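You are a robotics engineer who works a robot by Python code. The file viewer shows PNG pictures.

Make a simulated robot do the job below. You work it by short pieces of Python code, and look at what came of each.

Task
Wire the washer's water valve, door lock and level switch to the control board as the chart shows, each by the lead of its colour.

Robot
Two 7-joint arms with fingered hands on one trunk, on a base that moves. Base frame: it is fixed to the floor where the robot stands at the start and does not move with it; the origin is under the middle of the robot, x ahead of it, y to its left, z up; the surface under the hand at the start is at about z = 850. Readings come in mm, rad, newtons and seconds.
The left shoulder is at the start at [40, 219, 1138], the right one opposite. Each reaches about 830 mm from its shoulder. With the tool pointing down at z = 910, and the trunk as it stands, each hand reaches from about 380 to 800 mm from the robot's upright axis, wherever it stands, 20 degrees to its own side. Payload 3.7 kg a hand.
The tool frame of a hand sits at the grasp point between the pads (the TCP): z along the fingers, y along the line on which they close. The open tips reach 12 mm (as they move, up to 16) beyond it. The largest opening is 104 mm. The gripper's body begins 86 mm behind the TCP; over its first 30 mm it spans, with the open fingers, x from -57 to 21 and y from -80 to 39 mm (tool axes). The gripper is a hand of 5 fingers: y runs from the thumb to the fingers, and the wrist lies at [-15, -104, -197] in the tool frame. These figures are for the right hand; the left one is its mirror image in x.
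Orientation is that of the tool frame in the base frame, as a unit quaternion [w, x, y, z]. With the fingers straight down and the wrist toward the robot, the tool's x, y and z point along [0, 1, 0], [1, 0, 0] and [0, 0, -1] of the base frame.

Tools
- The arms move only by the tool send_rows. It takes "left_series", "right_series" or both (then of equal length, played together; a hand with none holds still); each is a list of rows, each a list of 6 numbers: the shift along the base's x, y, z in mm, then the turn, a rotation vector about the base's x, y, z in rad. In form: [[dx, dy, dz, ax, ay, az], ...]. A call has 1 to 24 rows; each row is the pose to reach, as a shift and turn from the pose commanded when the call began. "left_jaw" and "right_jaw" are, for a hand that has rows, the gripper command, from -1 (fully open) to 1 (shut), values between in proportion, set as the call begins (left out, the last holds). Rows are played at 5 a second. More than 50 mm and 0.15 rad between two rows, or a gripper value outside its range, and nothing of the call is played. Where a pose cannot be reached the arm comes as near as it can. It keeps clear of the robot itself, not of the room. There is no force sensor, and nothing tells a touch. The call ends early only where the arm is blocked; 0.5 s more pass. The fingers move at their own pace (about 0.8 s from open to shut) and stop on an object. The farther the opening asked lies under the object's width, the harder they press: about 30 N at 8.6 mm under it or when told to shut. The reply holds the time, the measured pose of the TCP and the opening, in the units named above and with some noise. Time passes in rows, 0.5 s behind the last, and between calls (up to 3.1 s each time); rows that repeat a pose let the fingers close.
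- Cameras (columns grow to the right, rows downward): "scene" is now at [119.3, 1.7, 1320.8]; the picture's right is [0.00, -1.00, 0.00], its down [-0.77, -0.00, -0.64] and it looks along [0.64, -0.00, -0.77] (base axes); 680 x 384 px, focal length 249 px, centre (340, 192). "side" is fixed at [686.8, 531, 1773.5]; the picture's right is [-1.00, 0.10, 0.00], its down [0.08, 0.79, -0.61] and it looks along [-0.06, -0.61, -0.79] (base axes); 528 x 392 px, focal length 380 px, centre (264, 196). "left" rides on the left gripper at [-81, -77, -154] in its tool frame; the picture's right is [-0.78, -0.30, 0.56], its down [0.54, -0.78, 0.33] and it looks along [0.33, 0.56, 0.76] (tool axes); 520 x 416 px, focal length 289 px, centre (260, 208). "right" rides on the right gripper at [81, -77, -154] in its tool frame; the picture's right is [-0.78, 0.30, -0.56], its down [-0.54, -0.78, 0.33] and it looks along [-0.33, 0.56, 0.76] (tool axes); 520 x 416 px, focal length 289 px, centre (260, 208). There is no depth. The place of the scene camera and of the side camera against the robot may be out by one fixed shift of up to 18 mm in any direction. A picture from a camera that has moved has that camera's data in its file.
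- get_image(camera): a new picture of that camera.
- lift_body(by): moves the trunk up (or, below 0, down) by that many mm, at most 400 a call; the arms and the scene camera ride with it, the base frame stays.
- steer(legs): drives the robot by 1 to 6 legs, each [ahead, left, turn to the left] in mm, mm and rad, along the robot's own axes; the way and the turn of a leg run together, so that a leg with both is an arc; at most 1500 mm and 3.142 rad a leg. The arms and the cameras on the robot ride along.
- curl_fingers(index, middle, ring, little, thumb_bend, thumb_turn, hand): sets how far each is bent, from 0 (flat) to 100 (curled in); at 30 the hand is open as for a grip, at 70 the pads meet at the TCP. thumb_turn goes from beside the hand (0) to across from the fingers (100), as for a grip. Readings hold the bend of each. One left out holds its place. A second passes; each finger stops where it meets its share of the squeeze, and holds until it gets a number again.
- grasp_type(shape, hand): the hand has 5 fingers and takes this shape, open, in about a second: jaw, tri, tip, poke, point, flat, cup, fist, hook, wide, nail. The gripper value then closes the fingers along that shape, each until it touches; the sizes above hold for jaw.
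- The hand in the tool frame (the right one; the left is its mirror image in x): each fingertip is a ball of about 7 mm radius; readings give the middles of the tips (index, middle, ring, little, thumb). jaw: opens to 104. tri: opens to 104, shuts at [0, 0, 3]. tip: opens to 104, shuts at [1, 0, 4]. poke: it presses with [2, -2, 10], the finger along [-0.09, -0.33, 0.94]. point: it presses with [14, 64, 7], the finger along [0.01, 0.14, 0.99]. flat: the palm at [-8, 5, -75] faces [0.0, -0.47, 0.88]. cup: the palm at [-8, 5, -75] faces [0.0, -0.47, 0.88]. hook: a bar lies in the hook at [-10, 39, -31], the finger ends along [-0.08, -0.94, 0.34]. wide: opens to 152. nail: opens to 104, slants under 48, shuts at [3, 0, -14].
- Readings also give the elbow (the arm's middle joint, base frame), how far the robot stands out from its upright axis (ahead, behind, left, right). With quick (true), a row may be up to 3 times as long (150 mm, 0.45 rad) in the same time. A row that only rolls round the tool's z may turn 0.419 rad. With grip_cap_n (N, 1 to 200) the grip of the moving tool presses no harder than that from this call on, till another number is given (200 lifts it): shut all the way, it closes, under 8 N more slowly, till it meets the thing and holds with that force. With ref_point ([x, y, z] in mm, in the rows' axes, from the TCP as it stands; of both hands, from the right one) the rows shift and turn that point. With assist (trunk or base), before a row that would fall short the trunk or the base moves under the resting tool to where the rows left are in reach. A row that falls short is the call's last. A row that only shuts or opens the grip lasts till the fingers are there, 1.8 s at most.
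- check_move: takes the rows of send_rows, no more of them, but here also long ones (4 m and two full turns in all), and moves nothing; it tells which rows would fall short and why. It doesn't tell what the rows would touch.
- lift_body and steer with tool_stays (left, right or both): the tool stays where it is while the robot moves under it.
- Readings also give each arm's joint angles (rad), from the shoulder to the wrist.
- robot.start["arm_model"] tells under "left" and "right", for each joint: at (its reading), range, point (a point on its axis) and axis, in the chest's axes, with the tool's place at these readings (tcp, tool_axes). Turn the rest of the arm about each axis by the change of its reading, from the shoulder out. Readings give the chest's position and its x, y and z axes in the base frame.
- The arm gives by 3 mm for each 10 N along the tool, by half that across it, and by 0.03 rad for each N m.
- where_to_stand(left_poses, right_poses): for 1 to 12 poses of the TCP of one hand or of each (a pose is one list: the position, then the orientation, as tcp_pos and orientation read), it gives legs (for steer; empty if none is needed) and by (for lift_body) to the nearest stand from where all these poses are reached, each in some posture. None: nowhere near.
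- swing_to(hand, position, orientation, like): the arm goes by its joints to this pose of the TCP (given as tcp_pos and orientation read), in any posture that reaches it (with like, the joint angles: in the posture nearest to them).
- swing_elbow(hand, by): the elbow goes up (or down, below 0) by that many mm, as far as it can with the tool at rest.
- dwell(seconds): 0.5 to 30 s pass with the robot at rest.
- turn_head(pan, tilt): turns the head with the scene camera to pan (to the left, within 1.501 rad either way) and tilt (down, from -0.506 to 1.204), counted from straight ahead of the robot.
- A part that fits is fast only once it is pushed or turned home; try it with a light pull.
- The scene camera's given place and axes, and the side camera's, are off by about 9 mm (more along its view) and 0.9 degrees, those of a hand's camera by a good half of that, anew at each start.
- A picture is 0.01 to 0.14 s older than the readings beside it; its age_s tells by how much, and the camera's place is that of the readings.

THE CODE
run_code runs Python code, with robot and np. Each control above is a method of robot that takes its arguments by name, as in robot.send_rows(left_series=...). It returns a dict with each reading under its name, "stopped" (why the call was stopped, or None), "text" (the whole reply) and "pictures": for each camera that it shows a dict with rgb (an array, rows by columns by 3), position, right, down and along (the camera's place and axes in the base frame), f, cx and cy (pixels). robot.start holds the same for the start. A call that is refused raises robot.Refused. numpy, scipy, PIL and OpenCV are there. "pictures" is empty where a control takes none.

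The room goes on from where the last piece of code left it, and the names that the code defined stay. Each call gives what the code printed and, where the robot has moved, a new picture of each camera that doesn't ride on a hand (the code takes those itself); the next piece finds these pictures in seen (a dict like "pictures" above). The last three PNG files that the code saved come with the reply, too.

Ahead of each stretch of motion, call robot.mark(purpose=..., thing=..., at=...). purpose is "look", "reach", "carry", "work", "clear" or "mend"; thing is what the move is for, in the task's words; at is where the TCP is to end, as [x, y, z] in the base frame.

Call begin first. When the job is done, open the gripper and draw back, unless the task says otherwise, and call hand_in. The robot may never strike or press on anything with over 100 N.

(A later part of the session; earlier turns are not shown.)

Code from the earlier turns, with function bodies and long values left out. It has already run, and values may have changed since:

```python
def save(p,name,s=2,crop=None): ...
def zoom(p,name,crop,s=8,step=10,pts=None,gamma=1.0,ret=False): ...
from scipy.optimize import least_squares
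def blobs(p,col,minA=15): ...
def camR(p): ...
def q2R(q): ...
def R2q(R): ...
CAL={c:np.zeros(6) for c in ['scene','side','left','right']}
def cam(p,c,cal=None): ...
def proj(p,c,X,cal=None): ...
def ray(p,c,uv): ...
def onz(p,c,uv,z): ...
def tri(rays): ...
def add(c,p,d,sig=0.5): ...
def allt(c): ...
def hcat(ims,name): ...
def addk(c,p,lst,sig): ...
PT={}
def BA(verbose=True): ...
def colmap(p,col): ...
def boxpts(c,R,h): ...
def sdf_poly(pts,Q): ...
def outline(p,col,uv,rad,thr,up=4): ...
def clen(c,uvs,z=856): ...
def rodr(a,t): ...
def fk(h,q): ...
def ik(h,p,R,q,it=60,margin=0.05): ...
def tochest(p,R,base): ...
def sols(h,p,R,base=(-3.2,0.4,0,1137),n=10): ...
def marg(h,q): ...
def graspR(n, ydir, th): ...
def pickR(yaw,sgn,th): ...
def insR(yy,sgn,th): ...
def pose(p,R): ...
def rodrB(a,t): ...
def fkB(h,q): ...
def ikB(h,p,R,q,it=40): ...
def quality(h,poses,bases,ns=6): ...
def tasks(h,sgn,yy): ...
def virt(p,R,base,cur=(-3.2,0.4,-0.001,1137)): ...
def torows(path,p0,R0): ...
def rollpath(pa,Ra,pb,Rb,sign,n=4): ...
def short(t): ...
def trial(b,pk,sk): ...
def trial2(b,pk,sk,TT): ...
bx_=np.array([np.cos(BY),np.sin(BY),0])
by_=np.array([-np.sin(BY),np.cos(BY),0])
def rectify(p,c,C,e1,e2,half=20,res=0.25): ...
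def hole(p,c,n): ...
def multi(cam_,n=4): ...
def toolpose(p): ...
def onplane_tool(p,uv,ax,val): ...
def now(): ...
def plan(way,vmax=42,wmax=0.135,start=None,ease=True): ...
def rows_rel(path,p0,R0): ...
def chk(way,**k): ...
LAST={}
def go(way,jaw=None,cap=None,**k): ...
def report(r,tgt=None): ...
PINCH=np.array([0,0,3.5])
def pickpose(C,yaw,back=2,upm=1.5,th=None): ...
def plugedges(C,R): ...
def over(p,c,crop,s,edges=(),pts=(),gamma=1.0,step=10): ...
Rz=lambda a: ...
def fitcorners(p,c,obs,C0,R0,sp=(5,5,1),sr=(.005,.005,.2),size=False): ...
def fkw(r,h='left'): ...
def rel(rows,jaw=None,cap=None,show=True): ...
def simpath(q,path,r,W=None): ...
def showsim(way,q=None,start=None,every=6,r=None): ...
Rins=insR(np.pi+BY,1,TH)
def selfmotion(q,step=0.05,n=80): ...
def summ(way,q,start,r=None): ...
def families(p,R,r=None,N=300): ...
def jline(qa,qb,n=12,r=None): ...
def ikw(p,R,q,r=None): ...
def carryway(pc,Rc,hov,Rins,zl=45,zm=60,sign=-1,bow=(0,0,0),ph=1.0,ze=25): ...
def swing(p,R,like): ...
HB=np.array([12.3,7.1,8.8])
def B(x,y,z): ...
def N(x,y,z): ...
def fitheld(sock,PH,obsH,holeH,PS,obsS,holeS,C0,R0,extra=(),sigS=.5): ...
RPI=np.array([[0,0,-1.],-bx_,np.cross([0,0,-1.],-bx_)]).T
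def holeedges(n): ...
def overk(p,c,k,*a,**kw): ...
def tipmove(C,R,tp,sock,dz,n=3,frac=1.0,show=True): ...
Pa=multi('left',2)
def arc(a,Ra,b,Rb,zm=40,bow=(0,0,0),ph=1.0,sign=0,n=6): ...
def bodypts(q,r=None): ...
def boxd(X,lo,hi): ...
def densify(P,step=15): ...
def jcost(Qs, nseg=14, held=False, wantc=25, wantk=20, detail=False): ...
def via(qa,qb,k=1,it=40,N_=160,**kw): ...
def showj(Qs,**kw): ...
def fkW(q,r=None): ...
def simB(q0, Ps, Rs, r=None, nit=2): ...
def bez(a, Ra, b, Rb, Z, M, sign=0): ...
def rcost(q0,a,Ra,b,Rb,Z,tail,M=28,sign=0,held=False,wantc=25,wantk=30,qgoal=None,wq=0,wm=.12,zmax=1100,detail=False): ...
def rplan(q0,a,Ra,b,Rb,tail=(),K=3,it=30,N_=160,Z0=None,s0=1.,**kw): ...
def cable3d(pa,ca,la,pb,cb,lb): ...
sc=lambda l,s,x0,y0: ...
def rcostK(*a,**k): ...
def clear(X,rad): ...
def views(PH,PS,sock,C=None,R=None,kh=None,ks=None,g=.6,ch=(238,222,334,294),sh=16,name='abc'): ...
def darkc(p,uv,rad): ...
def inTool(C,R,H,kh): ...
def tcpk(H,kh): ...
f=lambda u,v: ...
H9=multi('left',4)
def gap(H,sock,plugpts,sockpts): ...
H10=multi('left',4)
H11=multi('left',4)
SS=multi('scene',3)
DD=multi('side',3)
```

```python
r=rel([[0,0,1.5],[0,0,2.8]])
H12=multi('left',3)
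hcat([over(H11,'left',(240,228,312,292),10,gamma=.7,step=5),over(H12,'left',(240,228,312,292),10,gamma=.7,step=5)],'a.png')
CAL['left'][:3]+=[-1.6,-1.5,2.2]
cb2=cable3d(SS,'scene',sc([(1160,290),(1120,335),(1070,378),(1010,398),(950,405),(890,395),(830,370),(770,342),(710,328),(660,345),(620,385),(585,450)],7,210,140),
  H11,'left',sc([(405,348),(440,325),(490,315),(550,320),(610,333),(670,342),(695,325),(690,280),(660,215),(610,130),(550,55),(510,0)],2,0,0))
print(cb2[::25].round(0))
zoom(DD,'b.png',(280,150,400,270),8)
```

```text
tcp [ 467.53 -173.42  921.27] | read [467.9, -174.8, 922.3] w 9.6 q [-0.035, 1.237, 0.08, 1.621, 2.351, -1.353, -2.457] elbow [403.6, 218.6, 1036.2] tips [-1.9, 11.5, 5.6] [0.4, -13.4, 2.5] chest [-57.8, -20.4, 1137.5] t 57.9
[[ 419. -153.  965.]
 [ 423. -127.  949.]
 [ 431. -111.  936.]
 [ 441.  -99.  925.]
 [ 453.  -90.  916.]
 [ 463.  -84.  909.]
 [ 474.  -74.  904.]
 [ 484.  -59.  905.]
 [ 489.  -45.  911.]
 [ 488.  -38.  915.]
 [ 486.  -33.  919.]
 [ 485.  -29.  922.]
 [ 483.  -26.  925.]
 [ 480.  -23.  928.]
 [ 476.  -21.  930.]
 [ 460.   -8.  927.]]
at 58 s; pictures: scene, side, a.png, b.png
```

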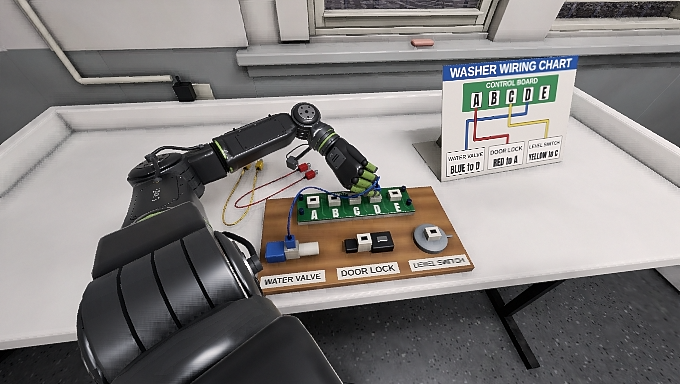

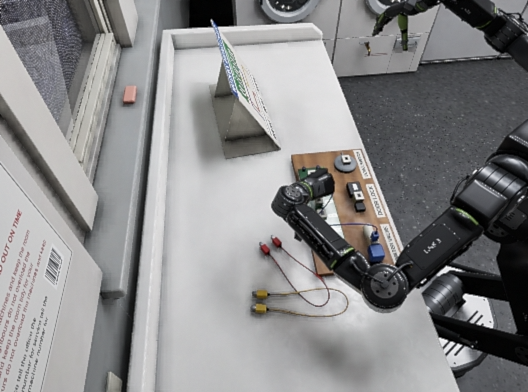

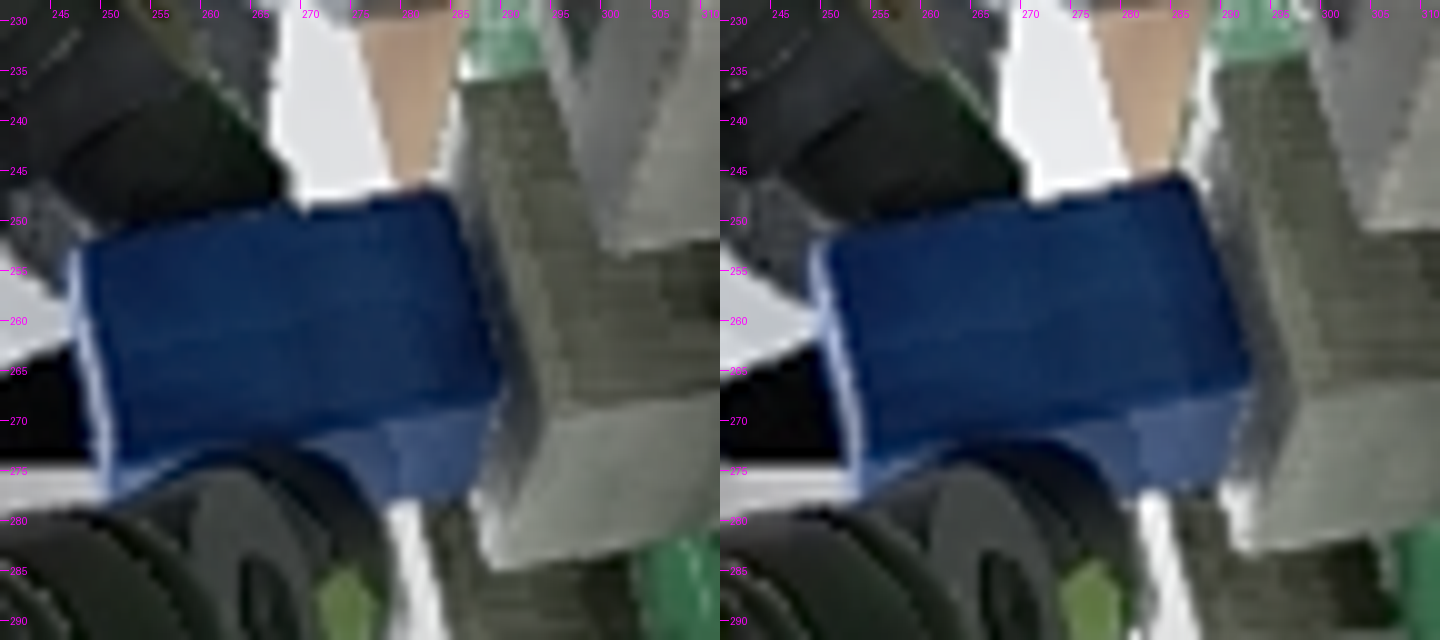

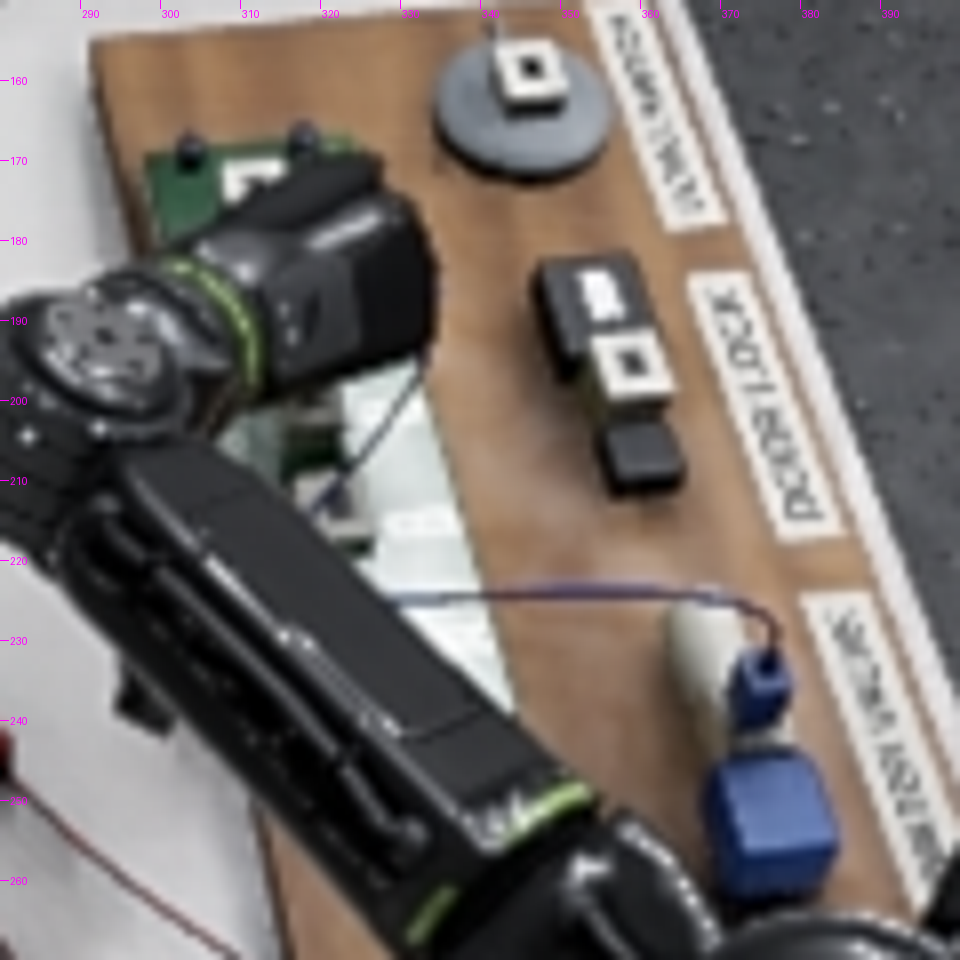

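```python
pc,Rc=now(); qn=np.array(LAST['left_joint angles'])
blue=np.vstack([densify([(465,-178,905),(465,-178,945),(455,-177,970),(435,-168,976),(419,-153,965)],8),cb2[::8],densify([(460,-8,935),(420,2,960),(380,12,972),(350,19,962),(341,20,937),(341,20,905)],8)])
CAB=[blue]
ret=[(pc+[0,18,8],Rc),(pc+[20,36,40],Rc)]
st,path=plan(ret,start=(pc,Rc),vmax=15); qr=simpath(qn,path,LAST)[-1][0]
pg,Rg=pickpose(PT['R2'],np.radians(-60.3),2,0.3)
tail=[(pg+[0,0,z],Rg) for z in (35,20,0)]
res_={}
for sg in (1,-1):
    print('sign',sg); res_[sg]=rplan(qr,*ret[-1],pg+[0,0,45],Rg,tail,it=45,M=32,sign=sg,wantk=20,wm=.15)
    print(chk(ret+res_[sg][0]+tail))
```

```text
sign 1
{'cost': 706.5, 'L': 171.01, 'rot': 205.41, 'clear': 25.67, 'arm': 26.43, 'cable': 25.89, 'm': 0.18, 'mend': 0.35, 'err': 0.01}
   [ 494. -129.  959.] [-0.48  1.2   0.65  1.73  2.3  -1.27 -1.99] clr 39 cab 29 elb [ 377.  260. 1037.]
   [ 503. -117.  955.] [-0.7   1.1   0.87  1.93  2.05 -0.99 -1.39] clr 34 cab 41 elb [ 347.  288. 1030.]
   [ 515. -104.  950.] [-0.86  1.06  0.98  2.04  1.8  -0.79 -0.82] clr 29 cab 39 elb [ 328.  306. 1037.]
   [529. -92. 945.] [-0.96  1.02  1.03  2.11  1.51 -0.67 -0.19] clr 26 cab 30 elb [ 314.  319. 1043.]
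   [542. -78. 939.] [-0.92  0.97  1.    2.17  1.1  -0.73  0.53] clr 26 cab 26 elb [ 302.  321. 1029.]
   [556. -63. 931.] [-0.78  0.91  0.91  2.23  0.78 -0.97  1.09] clr 32 cab 27 elb [ 296.  310. 1000.]
   [573. -44. 922.] [-0.67  0.88  0.83  2.25  0.58 -1.21  1.47] clr 35 cab 35 elb [298. 296. 979.]
   [592. -23. 912.] [-0.58  0.84  0.75  2.23  0.43 -1.34  1.71] clr 45 cab 46 elb [295. 284. 960.]
   [596. -17. 909.] [-0.56  0.82  0.74  2.22  0.4  -1.36  1.76] clr 43 cab 46 elb [293. 281. 955.]
   end [-0.57  0.76  0.64  2.17  0.29 -1.24  1.78]
(31, 'every row is in reach | ')
sign -1
{'cost': 621.44, 'L': 180.26, 'rot': 177.96, 'clear': 32.06, 'arm': 26.43, 'cable': 20.55, 'm': 0.16, 'mend': 0.16, 'err': 0.01}
   [ 501. -125.  960.] [-0.16  1.53  0.2   1.63  2.3  -1.46 -2.56] clr 40 cab 37 elb [ 420.  226. 1125.]
   [ 518. -113.  958.] [-0.28  1.83  0.16  1.72  2.19 -1.37 -2.65] clr 33 cab 43 elb [ 424.  199. 1215.]
   [ 532. -106.  956.] [-0.35  1.99  0.16  1.79  2.04 -1.32 -2.65] clr 34 cab 46 elb [ 421.  173. 1254.]
   [ 544. -101.  956.] [-0.36  2.08  0.13  1.9   1.84 -1.28 -2.66] clr 43 cab 45 elb [ 417.  156. 1277.]
   [555. -92. 954.] [-0.35  2.16  0.03  2.07  1.51 -1.22 -2.66] clr 39 cab 34 elb [ 409.  146. 1296.]
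   [567. -76. 948.] [-0.34  2.21 -0.14  2.24  1.04 -1.19 -2.65] clr 33 cab 22 elb [ 405.  140. 1306.]
   [580. -53. 934.] [-0.3   2.22 -0.41  2.31  0.58 -1.12 -2.72] clr 42 cab 35 elb [ 401.  149. 1308.]
   [593. -24. 914.] [-0.21  2.24 -0.7   2.25  0.24 -0.87 -2.81] clr 48 cab 38 elb [ 390.  162. 1317.]
   [596. -17. 909.] [-0.19  2.24 -0.77  2.22  0.15 -0.79 -2.82] clr 45 cab 46 elb [ 387.  167. 1317.]
   end [-0.28  2.08 -0.71  2.17  0.09 -0.88 -2.84]
(27, 'every row is in reach | ')
at 58 s; pictures: scene, side
```

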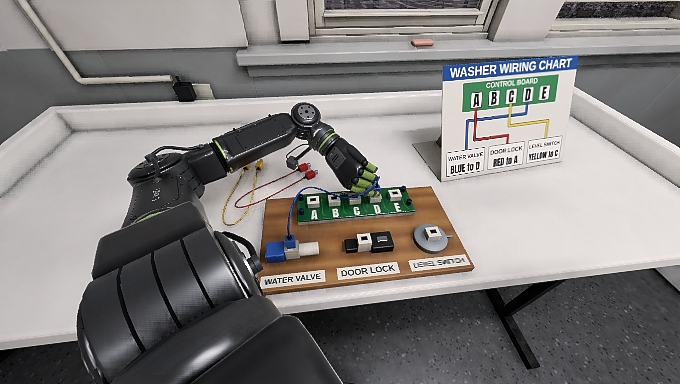

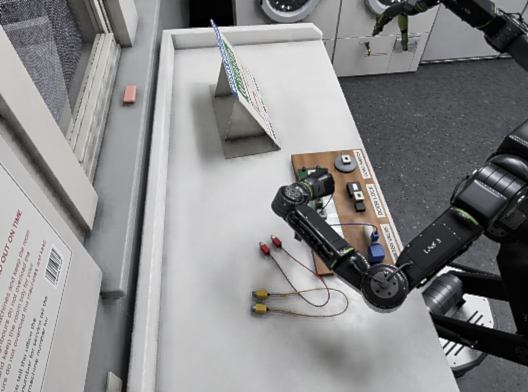

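```python
wR,qe,_=res_[-1]
qg=simB(qe,np.array([[x[0] for x in tail]]),np.array([[x[1] for x in tail]]))[0][0,-1]
lift=[(pg+[0,0,z],Rg) for z in (8,20,35)]
ql=simpath(qg,lift,LAST)[-1][0]
hovA=PT['A']+[0,0,27+20]-Rins@PINCH
tailA=[(hovA-[0,0,z],Rins) for z in (12,24,38)]
CAB=[]
wA,qe2,Za=rplan(ql,*lift[-1],hovA,Rins,tailA,it=45,M=30,held=True,wantc=25,wm=.18,sign=1)
```

```text
{'cost': 571.69, 'L': 169.41, 'rot': 178.92, 'clear': 12.51, 'arm': 67.78, 'cable': 940.0, 'm': 0.18, 'mend': 0.27, 'err': 0.01}
   [590. -17. 915.] [ 0.1   2.19 -1.    2.15  0.06 -0.42 -2.59] clr 44 cab 940 elb [ 365.  220. 1309.]
   [583. -18. 928.] [ 0.24  2.19 -1.1   1.98  0.16  0.11 -2.41] clr 41 cab 940 elb [ 352.  241. 1305.]
   [578. -19. 933.] [ 0.02  2.22 -1.02  1.82  0.3   0.53 -2.13] clr 31 cab 940 elb [ 368.  205. 1317.]
   [571. -19. 941.] [-0.15  2.27 -0.96  1.71  0.38  0.83 -1.81] clr 29 cab 940 elb [ 380.  173. 1325.]
   [556. -18. 955.] [-0.21  2.32 -0.98  1.69  0.46  1.03 -1.56] clr 36 cab 940 elb [ 379.  156. 1334.]
   [530. -18. 966.] [-0.26  2.36 -1.    1.7   0.51  1.21 -1.33] clr 40 cab 940 elb [ 378.  142. 1340.]
   [493. -21. 963.] [-0.37  2.38 -0.97  1.71  0.55  1.39 -1.05] clr 25 cab 940 elb [ 388.  120. 1336.]
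   [462. -25. 952.] [-0.48  2.39 -0.93  1.74  0.6   1.49 -0.8 ] clr 13 cab 940 elb [ 398.  100. 1327.]
   end [-0.55  2.3  -0.87  1.71  0.59  1.43 -0.83]
at 58 s; pictures: none, as the robot has not moved
```

```python
robot.mark(purpose='clear',thing='blue plug seated in D',at=[float(v) for v in ret[-1][0]])
r=rel([[0,0,-1.5]],jaw=0.46,show=False)
robot.mark(purpose='reach',thing='red lead plug',at=[float(v) for v in pg])
r=go(ret+wR,vmax=30,wmax=.135)
H1=multi('left',3); SS=multi('scene',3); DD=multi('side',3)
tp,Rt=toolpose(H1); tips=[tp+Rt@np.array(LAST['left_fingertips'][i]) for i in (0,4)]
E=sum([plugedges(PT[n],Rz(np.radians(-60.3))) for n in ('R1','R2')],[])
hcat([over(H1,'left',(215,215,315,315),8,E,tips),over(H1,'left',(215,215,315,315),8)],'a.png')
zoom(SS,'b.png',(260,140,420,270),8); zoom(DD,'c.png',(280,150,400,270),8)
```

```text
tcp [598.53 -17.66 910.75] err [ 2.1  -0.66  1.92] rot [ 0.39 -0.06 -0.05] | read [597.7, -19.1, 910.7] w 31.7 q [-0.237, 2.293, -0.756, 2.222, 0.127, -0.763, -2.742] elbow [385.0, 150.2, 1329.0] tips [0.3, 20.6, 4.2] [0.2, -22.8, 2.8] chest [-58.8, -21.2, 1136.8] t 66.1
at 66 s; pictures: scene, side, a.png, b.png, c.png
```

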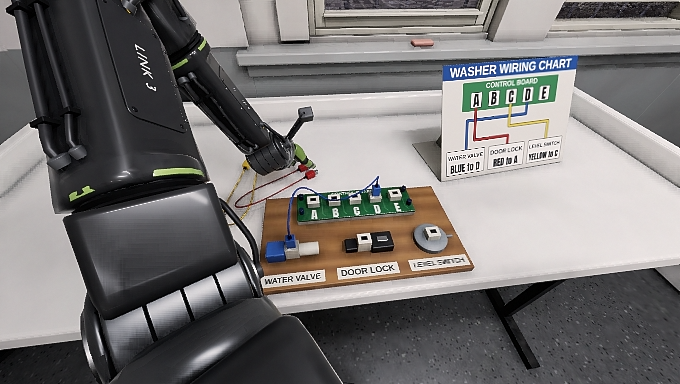

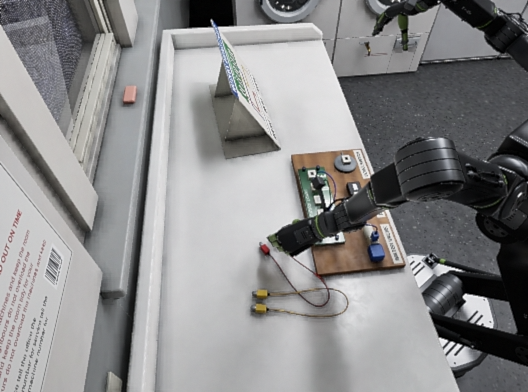

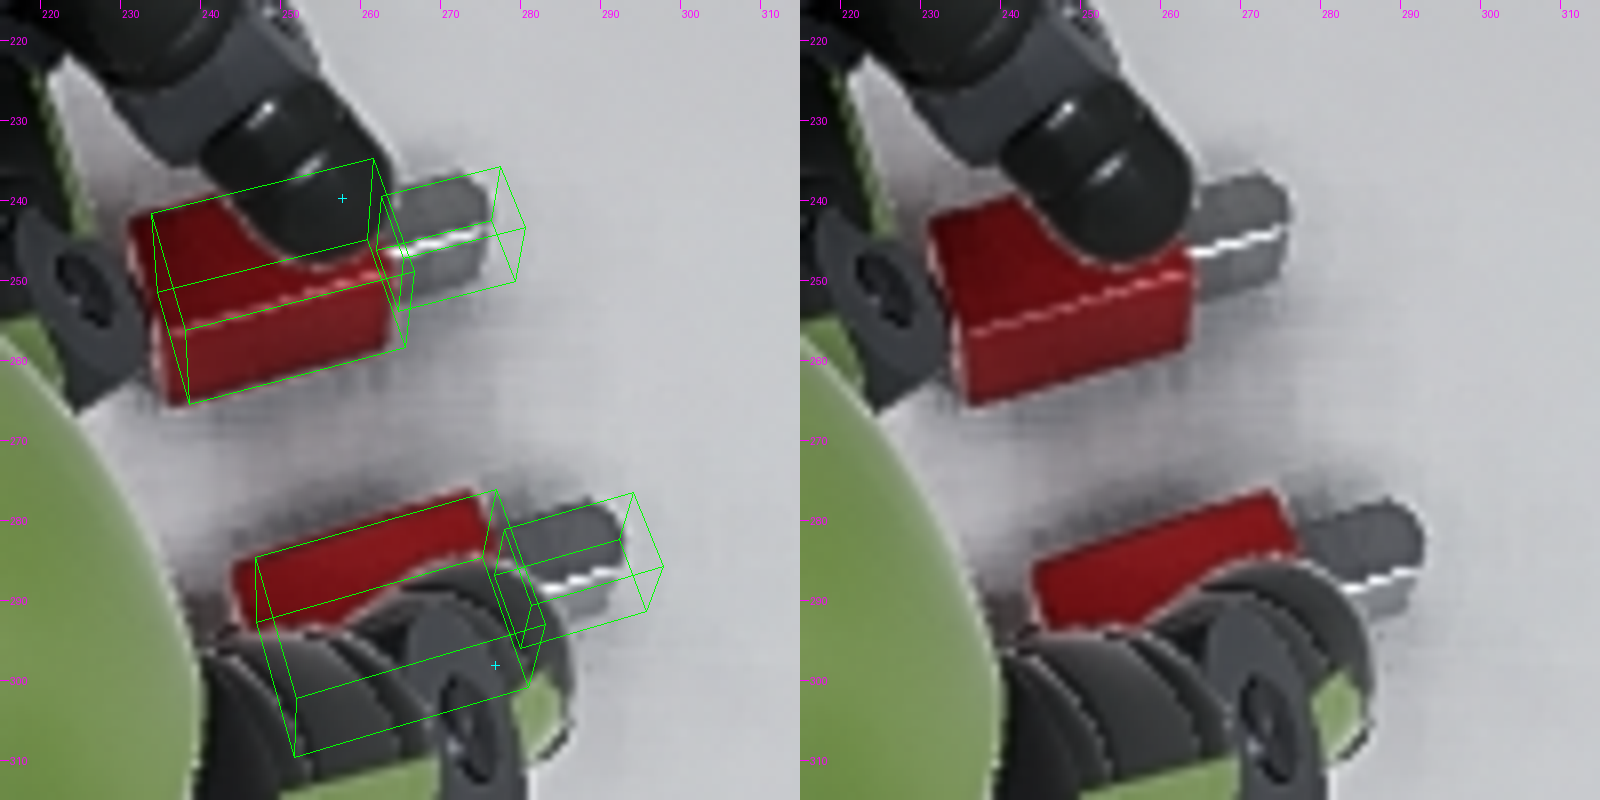

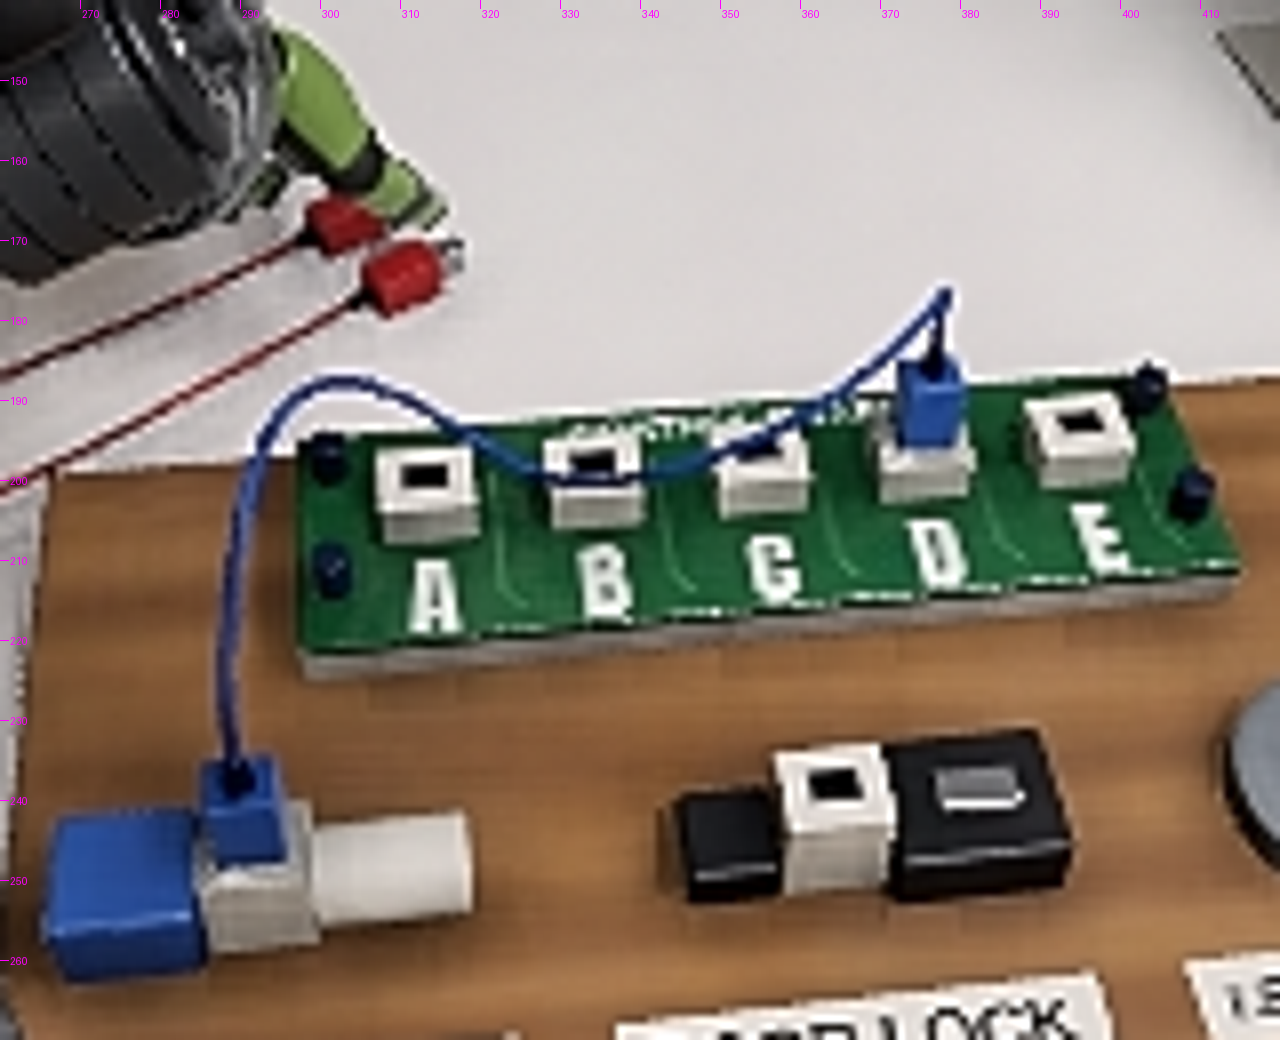

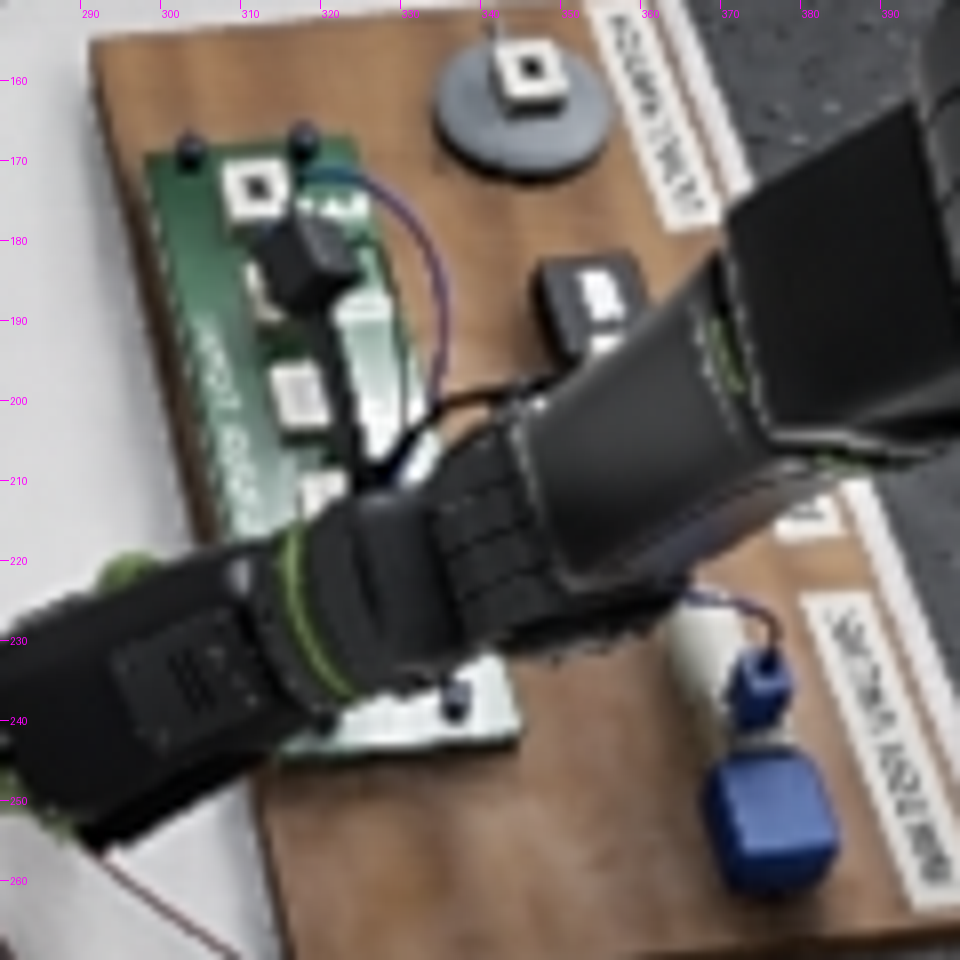

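```python
CAL['left'][:3]-=[-1.6,-1.5,2.2]
C,R,h,e=fitcorners(H1,'left',[((-1,1,1),(244.0,285.8)),((1,1,1),(274,275.9))],PT['R2'],Rz(np.radians(-60.3)),sp=(5,5,.3))
yr=np.arctan2(R[1,0],R[0,0]); print(C,np.degrees(yr),e)
C1,R1_,h,e=fitcorners(H1,'left',[((-1,1,1),(231,242.1)),((1,-1,1),(264.6,248.9)),((-1,-1,1),(235.3,256.8)),((-1,-1,-1),(235.6,266)),((1,-1,-1),(263.5,258.3))],PT['R1'],Rz(np.radians(-60.3)),sp=(5,5,.3))
print(C1,np.degrees(np.arctan2(R1_[1,0],R1_[0,0])),e)
yr=np.radians(-59)
pg,Rg=pickpose(C,yr,2.5,-0.3)
r=go([(pg+[0,0,20],Rg),(pg,Rg)],jaw=0.56,vmax=16)
H2=multi('left',3)
tp,Rt=toolpose(H2); tips=[tp+Rt@np.array(LAST['left_fingertips'][i]) for i in (0,4)]
zoom(H2,'a.png',(225,205,320,305),10,5,[proj(H2,'left',t) for t in tips],gamma=.7)
```

```text
[596.04 -20.69 860.79] -57.635545831236826 [ 0.19 -0.07 -0.19  0.08]
[630.12  -0.45 860.96] -59.58623801043305 [ 0.22  0.05 -0.64  0.07  0.25 -0.17  0.62 -0.08 -0.45  0.2 ]
tcp [593.68 -16.83 864.48] err [ 0.04 -0.13  1.24] rot [-0.34  0.16  0.05] | read [594.0, -16.3, 865.6] w 21.3 q [-0.445, 2.197, -0.66, 2.182, 0.047, -0.881, -2.63] elbow [415.5, 136.8, 1290.4] tips [-1.3, 17.8, 4.4] [0.3, -18.4, 2.2] chest [-59.3, -21.3, 1138.2] t 67.6
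at 68 s; pictures: scene, side, a.png
```

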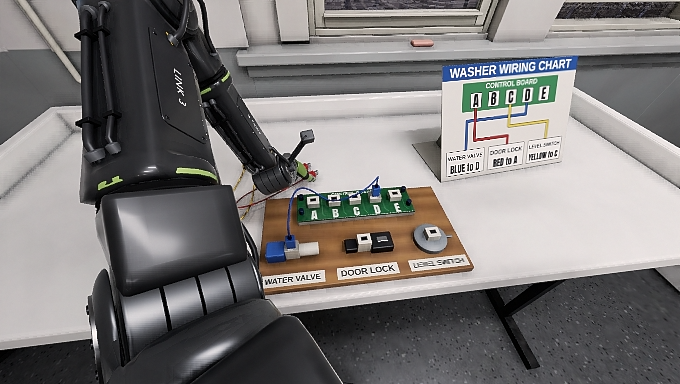

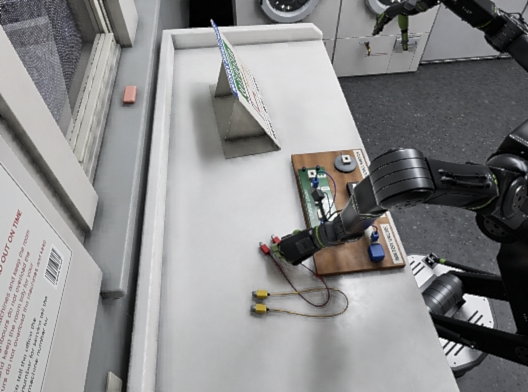

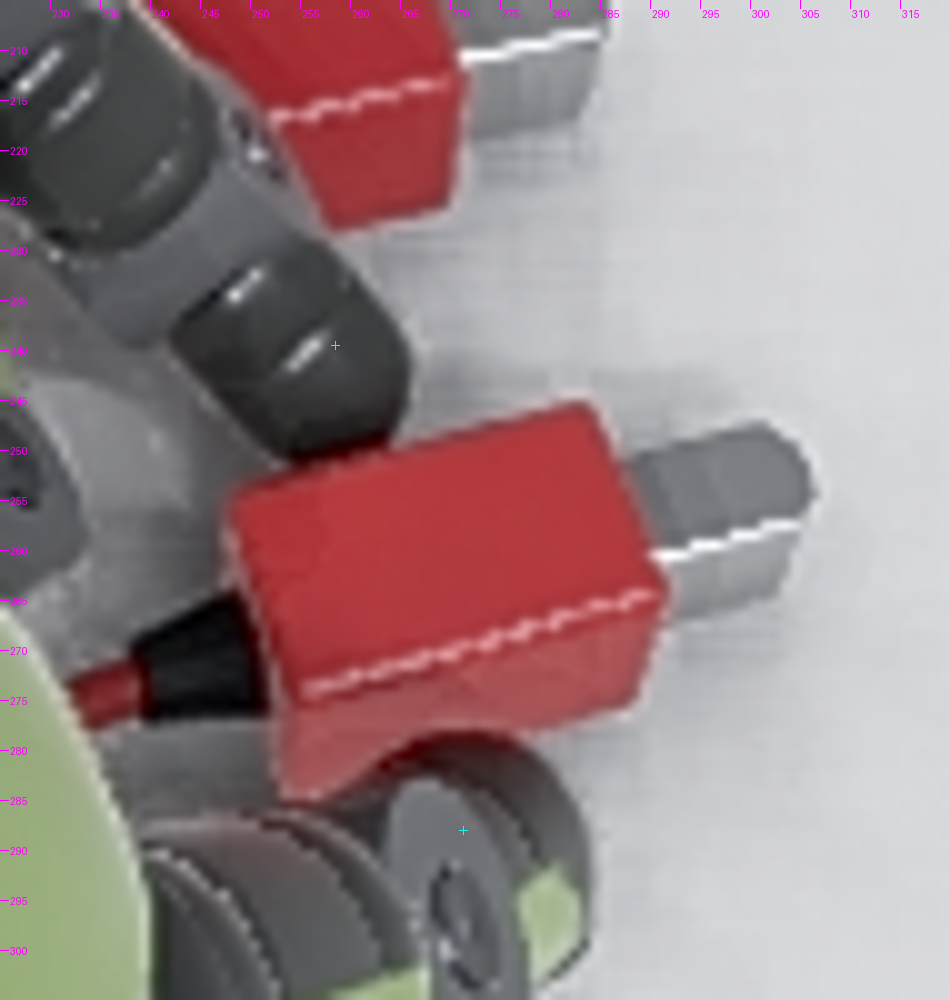

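```python
r=rel([[0,0,-.7]]*4,jaw=1,cap=10)
H3=multi('left',3); SS=multi('scene',3); DD=multi('side',3)
zoom(H3,'a.png',(225,215,320,305),8,5,gamma=.7)
zoom(SS,'b.png',(270,160,400,250),11); zoom(DD,'c.png',(295,160,390,250),11)
```

```text
tcp [592.95 -16.86 863.97] | read [593.2, -16.3, 863.4] w 13.0 q [-0.445, 2.197, -0.66, 2.183, 0.047, -0.881, -2.632] elbow [415.5, 136.8, 1290.4] tips [-1.3, 12.0, 3.3] [-0.3, -13.9, 2.4] chest [-59.3, -21.1, 1138.1] t 69.4
at 69 s; pictures: scene, side, a.png, b.png, c.png
```

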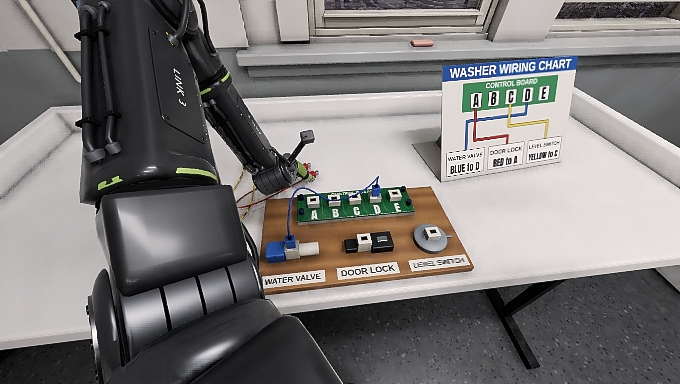

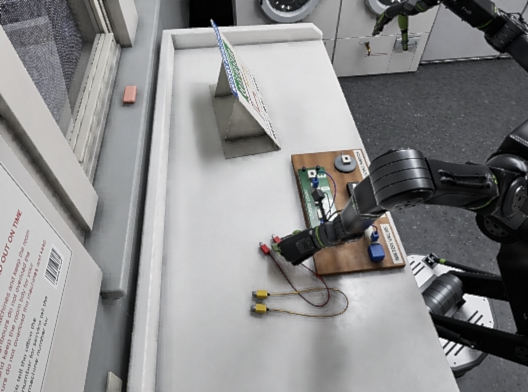

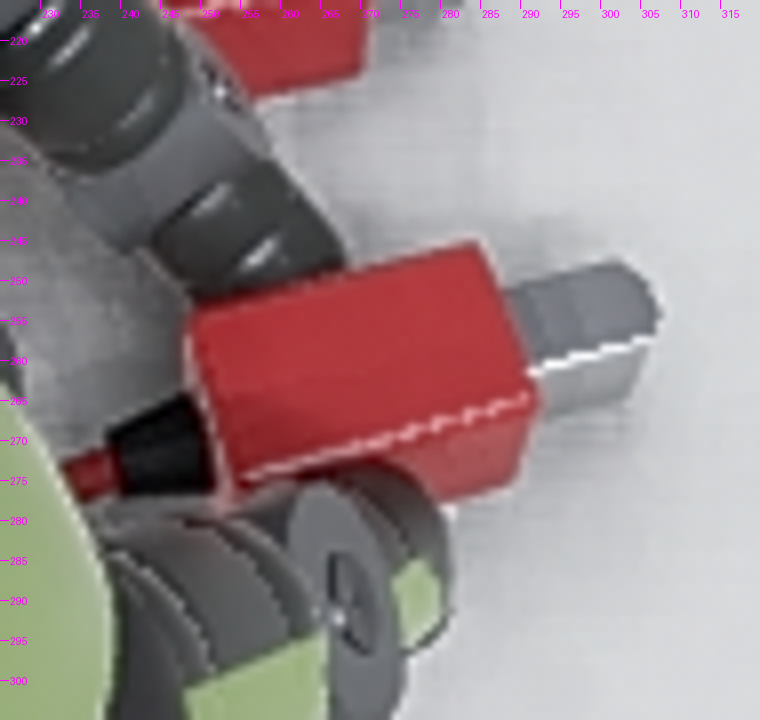

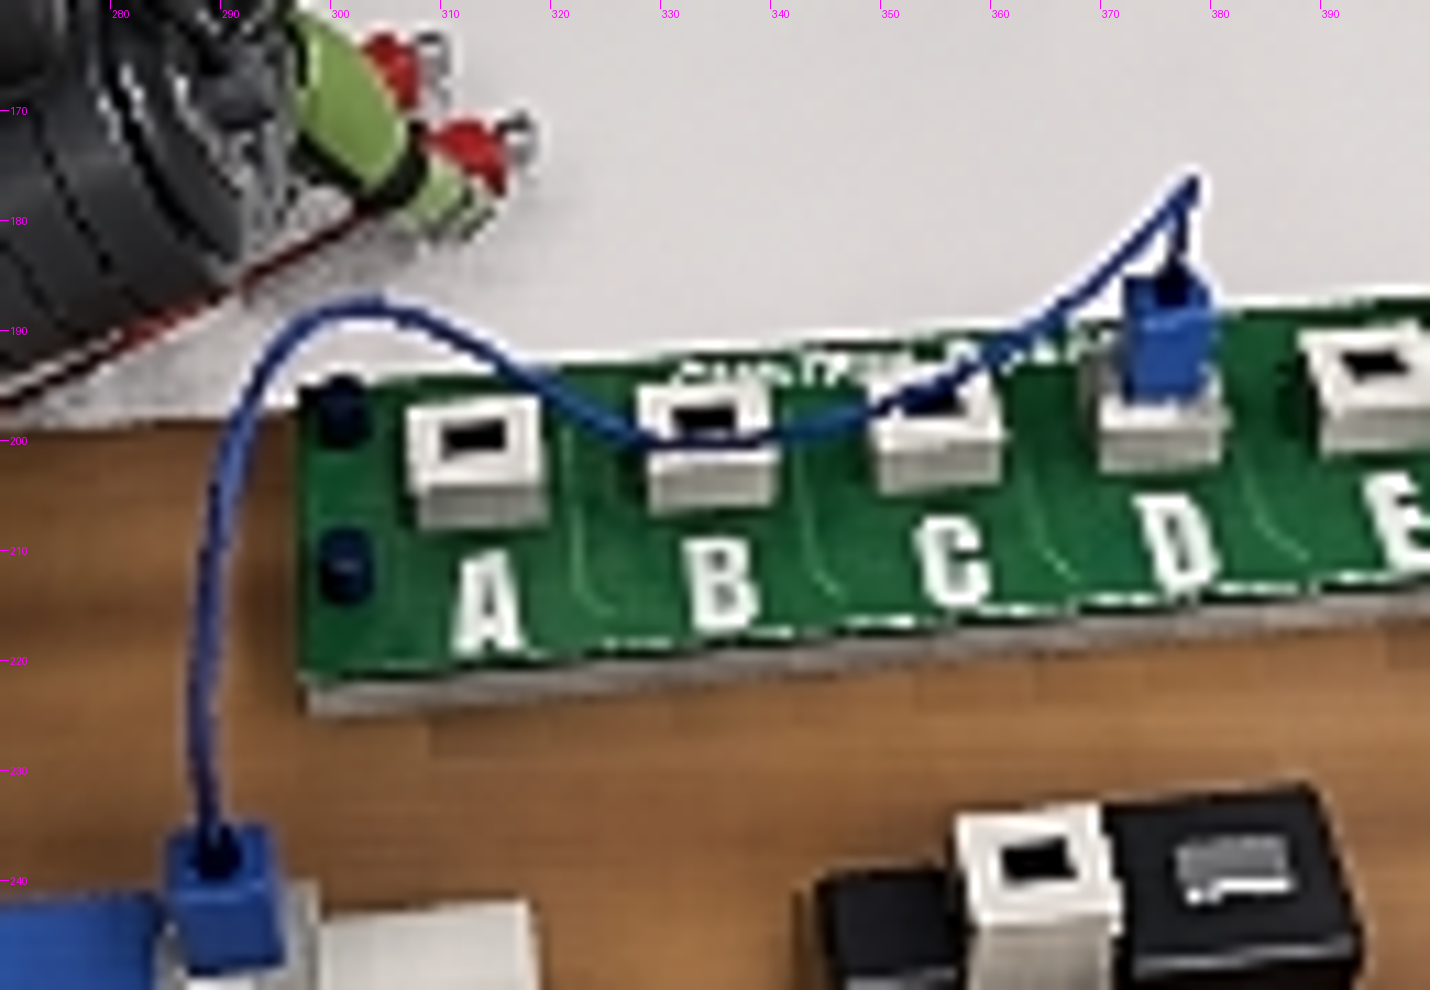

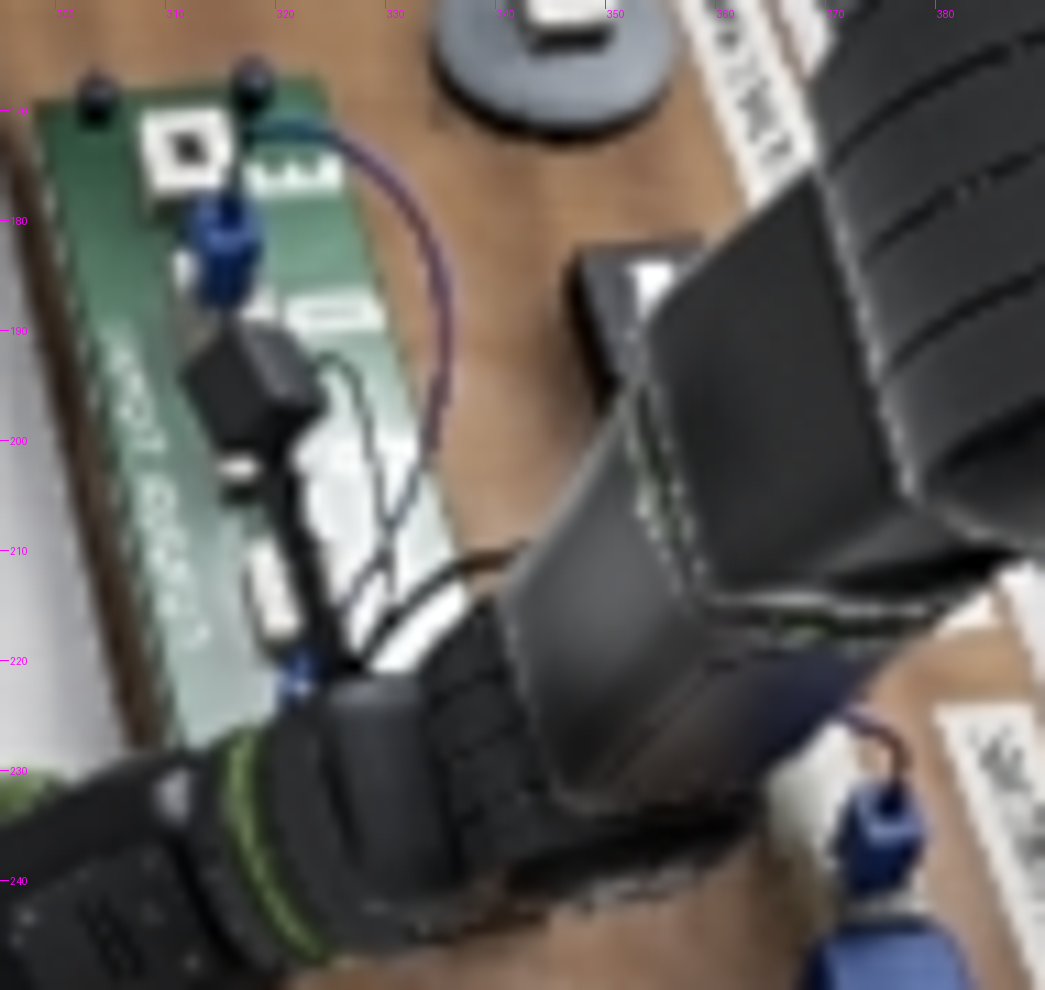

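```python
for uv in [(312,190.7),(316,193.3),(320,196),(324,198.7)]:
    a,b=ray(SS,'scene',uv),ray(DD,'side',(322,221.5)); X=tri([a,b]); print(uv,X,proj(SS,'scene',X)-uv)
blue=densify([(465,-178,905),(465,-178,945),(455,-177,968),(435,-168,975),(419,-153,963),(420,-120,938),(432,-95,918),(451,-63,906),(470,-35,915),(473,-10,935),(450,8,957),(410,16,972),(370,19,972),(345,20,955),(341,20,905)],8)
CAB=[blue]
pc,Rc=now(); qn=np.array(LAST['left_joint angles'])
lift=[(pc+[0,0,z],Rc) for z in (8,20,35)]
ql=simpath(qn,lift,LAST)[-1][0]
hovA=PT['A']+[0,0,27+50]-Rins@PINCH
tailA=[(hovA-[0,0,z],Rins) for z in (20,40,55,68)]
wA,qe2,Za=rplan(ql,*lift[-1],hovA,Rins,tailA,it=45,M=30,held=True,wantc=25,wantk=18,wm=.2,sign=1,Z0=Za,s0=.5)
print(chk(lift+wA+tailA))
```

```text
(312, 190.7) [473.38 -29.84 926.21] [ 1.35 -1.18]
(316, 193.3) [471.7  -37.5  917.02] [ 0.86 -0.75]
(320, 196) [469.91 -45.36 907.46] [ 0.4  -0.35]
(324, 198.7) [468.06 -53.39 897.71] [-0.07  0.06]
{'cost': 577.9, 'L': 170.4, 'rot': 178.77, 'clear': 25.04, 'arm': 65.78, 'cable': -4.73, 'm': 0.2, 'mend': 0.36, 'err': 0.01}
   [588. -18. 913.] [-0.02  2.22 -0.96  2.18 -0.11 -0.51 -2.41] clr 43 cab 48 elb [ 371.  198. 1317.]
   [582. -18. 927.] [ 0.31  2.17 -1.15  2.03 -0.15 -0.01 -2.2 ] clr 42 cab 73 elb [ 347.  252. 1297.]
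   [577. -17. 935.] [ 0.21  2.18 -1.08  1.86  0.02  0.43 -1.97] clr 30 cab 70 elb [ 355.  236. 1305.]
   [569. -19. 943.] [ 0.01  2.21 -0.98  1.73  0.16  0.78 -1.63] clr 30 cab 46 elb [ 370.  204. 1315.]
   [556. -24. 957.] [-0.1   2.25 -0.94  1.68  0.27  1.01 -1.32] clr 37 cab 32 elb [ 375.  182. 1324.]
   [531. -29. 971.] [-0.15  2.3  -0.93  1.68  0.36  1.18 -1.07] clr 47 cab 25 elb [ 373.  166. 1335.]
   [495. -28. 980.] [-0.22  2.34 -0.94  1.7   0.43  1.36 -0.83] clr 41 cab 7 elb [ 375.  150. 1340.]
   [462. -25. 982.] [-0.27  2.37 -0.95  1.74  0.48  1.47 -0.64] clr 43 cab -5 elb [ 377.  137. 1342.]
   end [-0.39  2.2  -0.86  1.7   0.45  1.35 -0.7 ]
(27, 'every row is in reach | ')
at 69 s; pictures: scene, side
```

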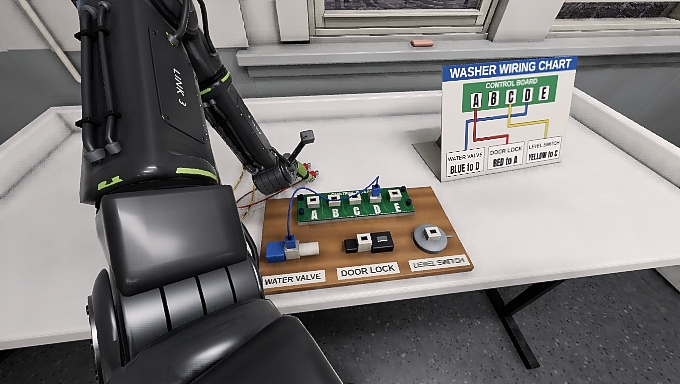

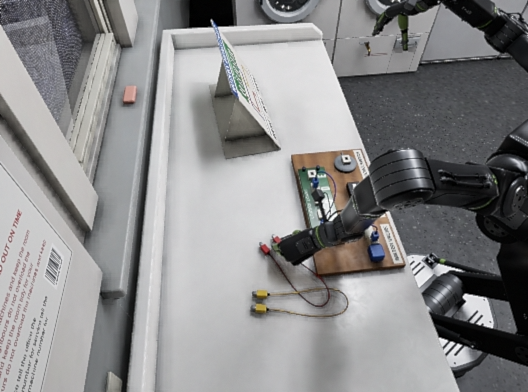

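```python
robot.mark(purpose='carry',thing='red lead plug to socket A',at=[float(v) for v in hovA])
r=go([lift[-1]]+wA,vmax=25,wmax=.12)
H4=multi('left',3); S4=multi('scene',3); D4=multi('side',3)
save(H4,'a.png',2.5); zoom(S4,'b.png',(210,130,400,260),7); zoom(D4,'c.png',(230,160,400,330),6)
```

```text
tcp [463.43 -23.73 980.97] err [ 1.33  1.03 -1.48] rot [ 0.08  0.14 -0.38] | read [463.4, -24.3, 982.5] w 13.0 q [-0.264, 2.367, -0.953, 1.742, 0.471, 1.478, -0.639] elbow [376.5, 139.3, 1344.0] tips [-1.3, 12.0, 3.3] [0.0, -12.5, 2.6] chest [-59.0, -19.5, 1137.3] t 76.3
at 76 s; pictures: scene, side, a.png, b.png, c.png
```

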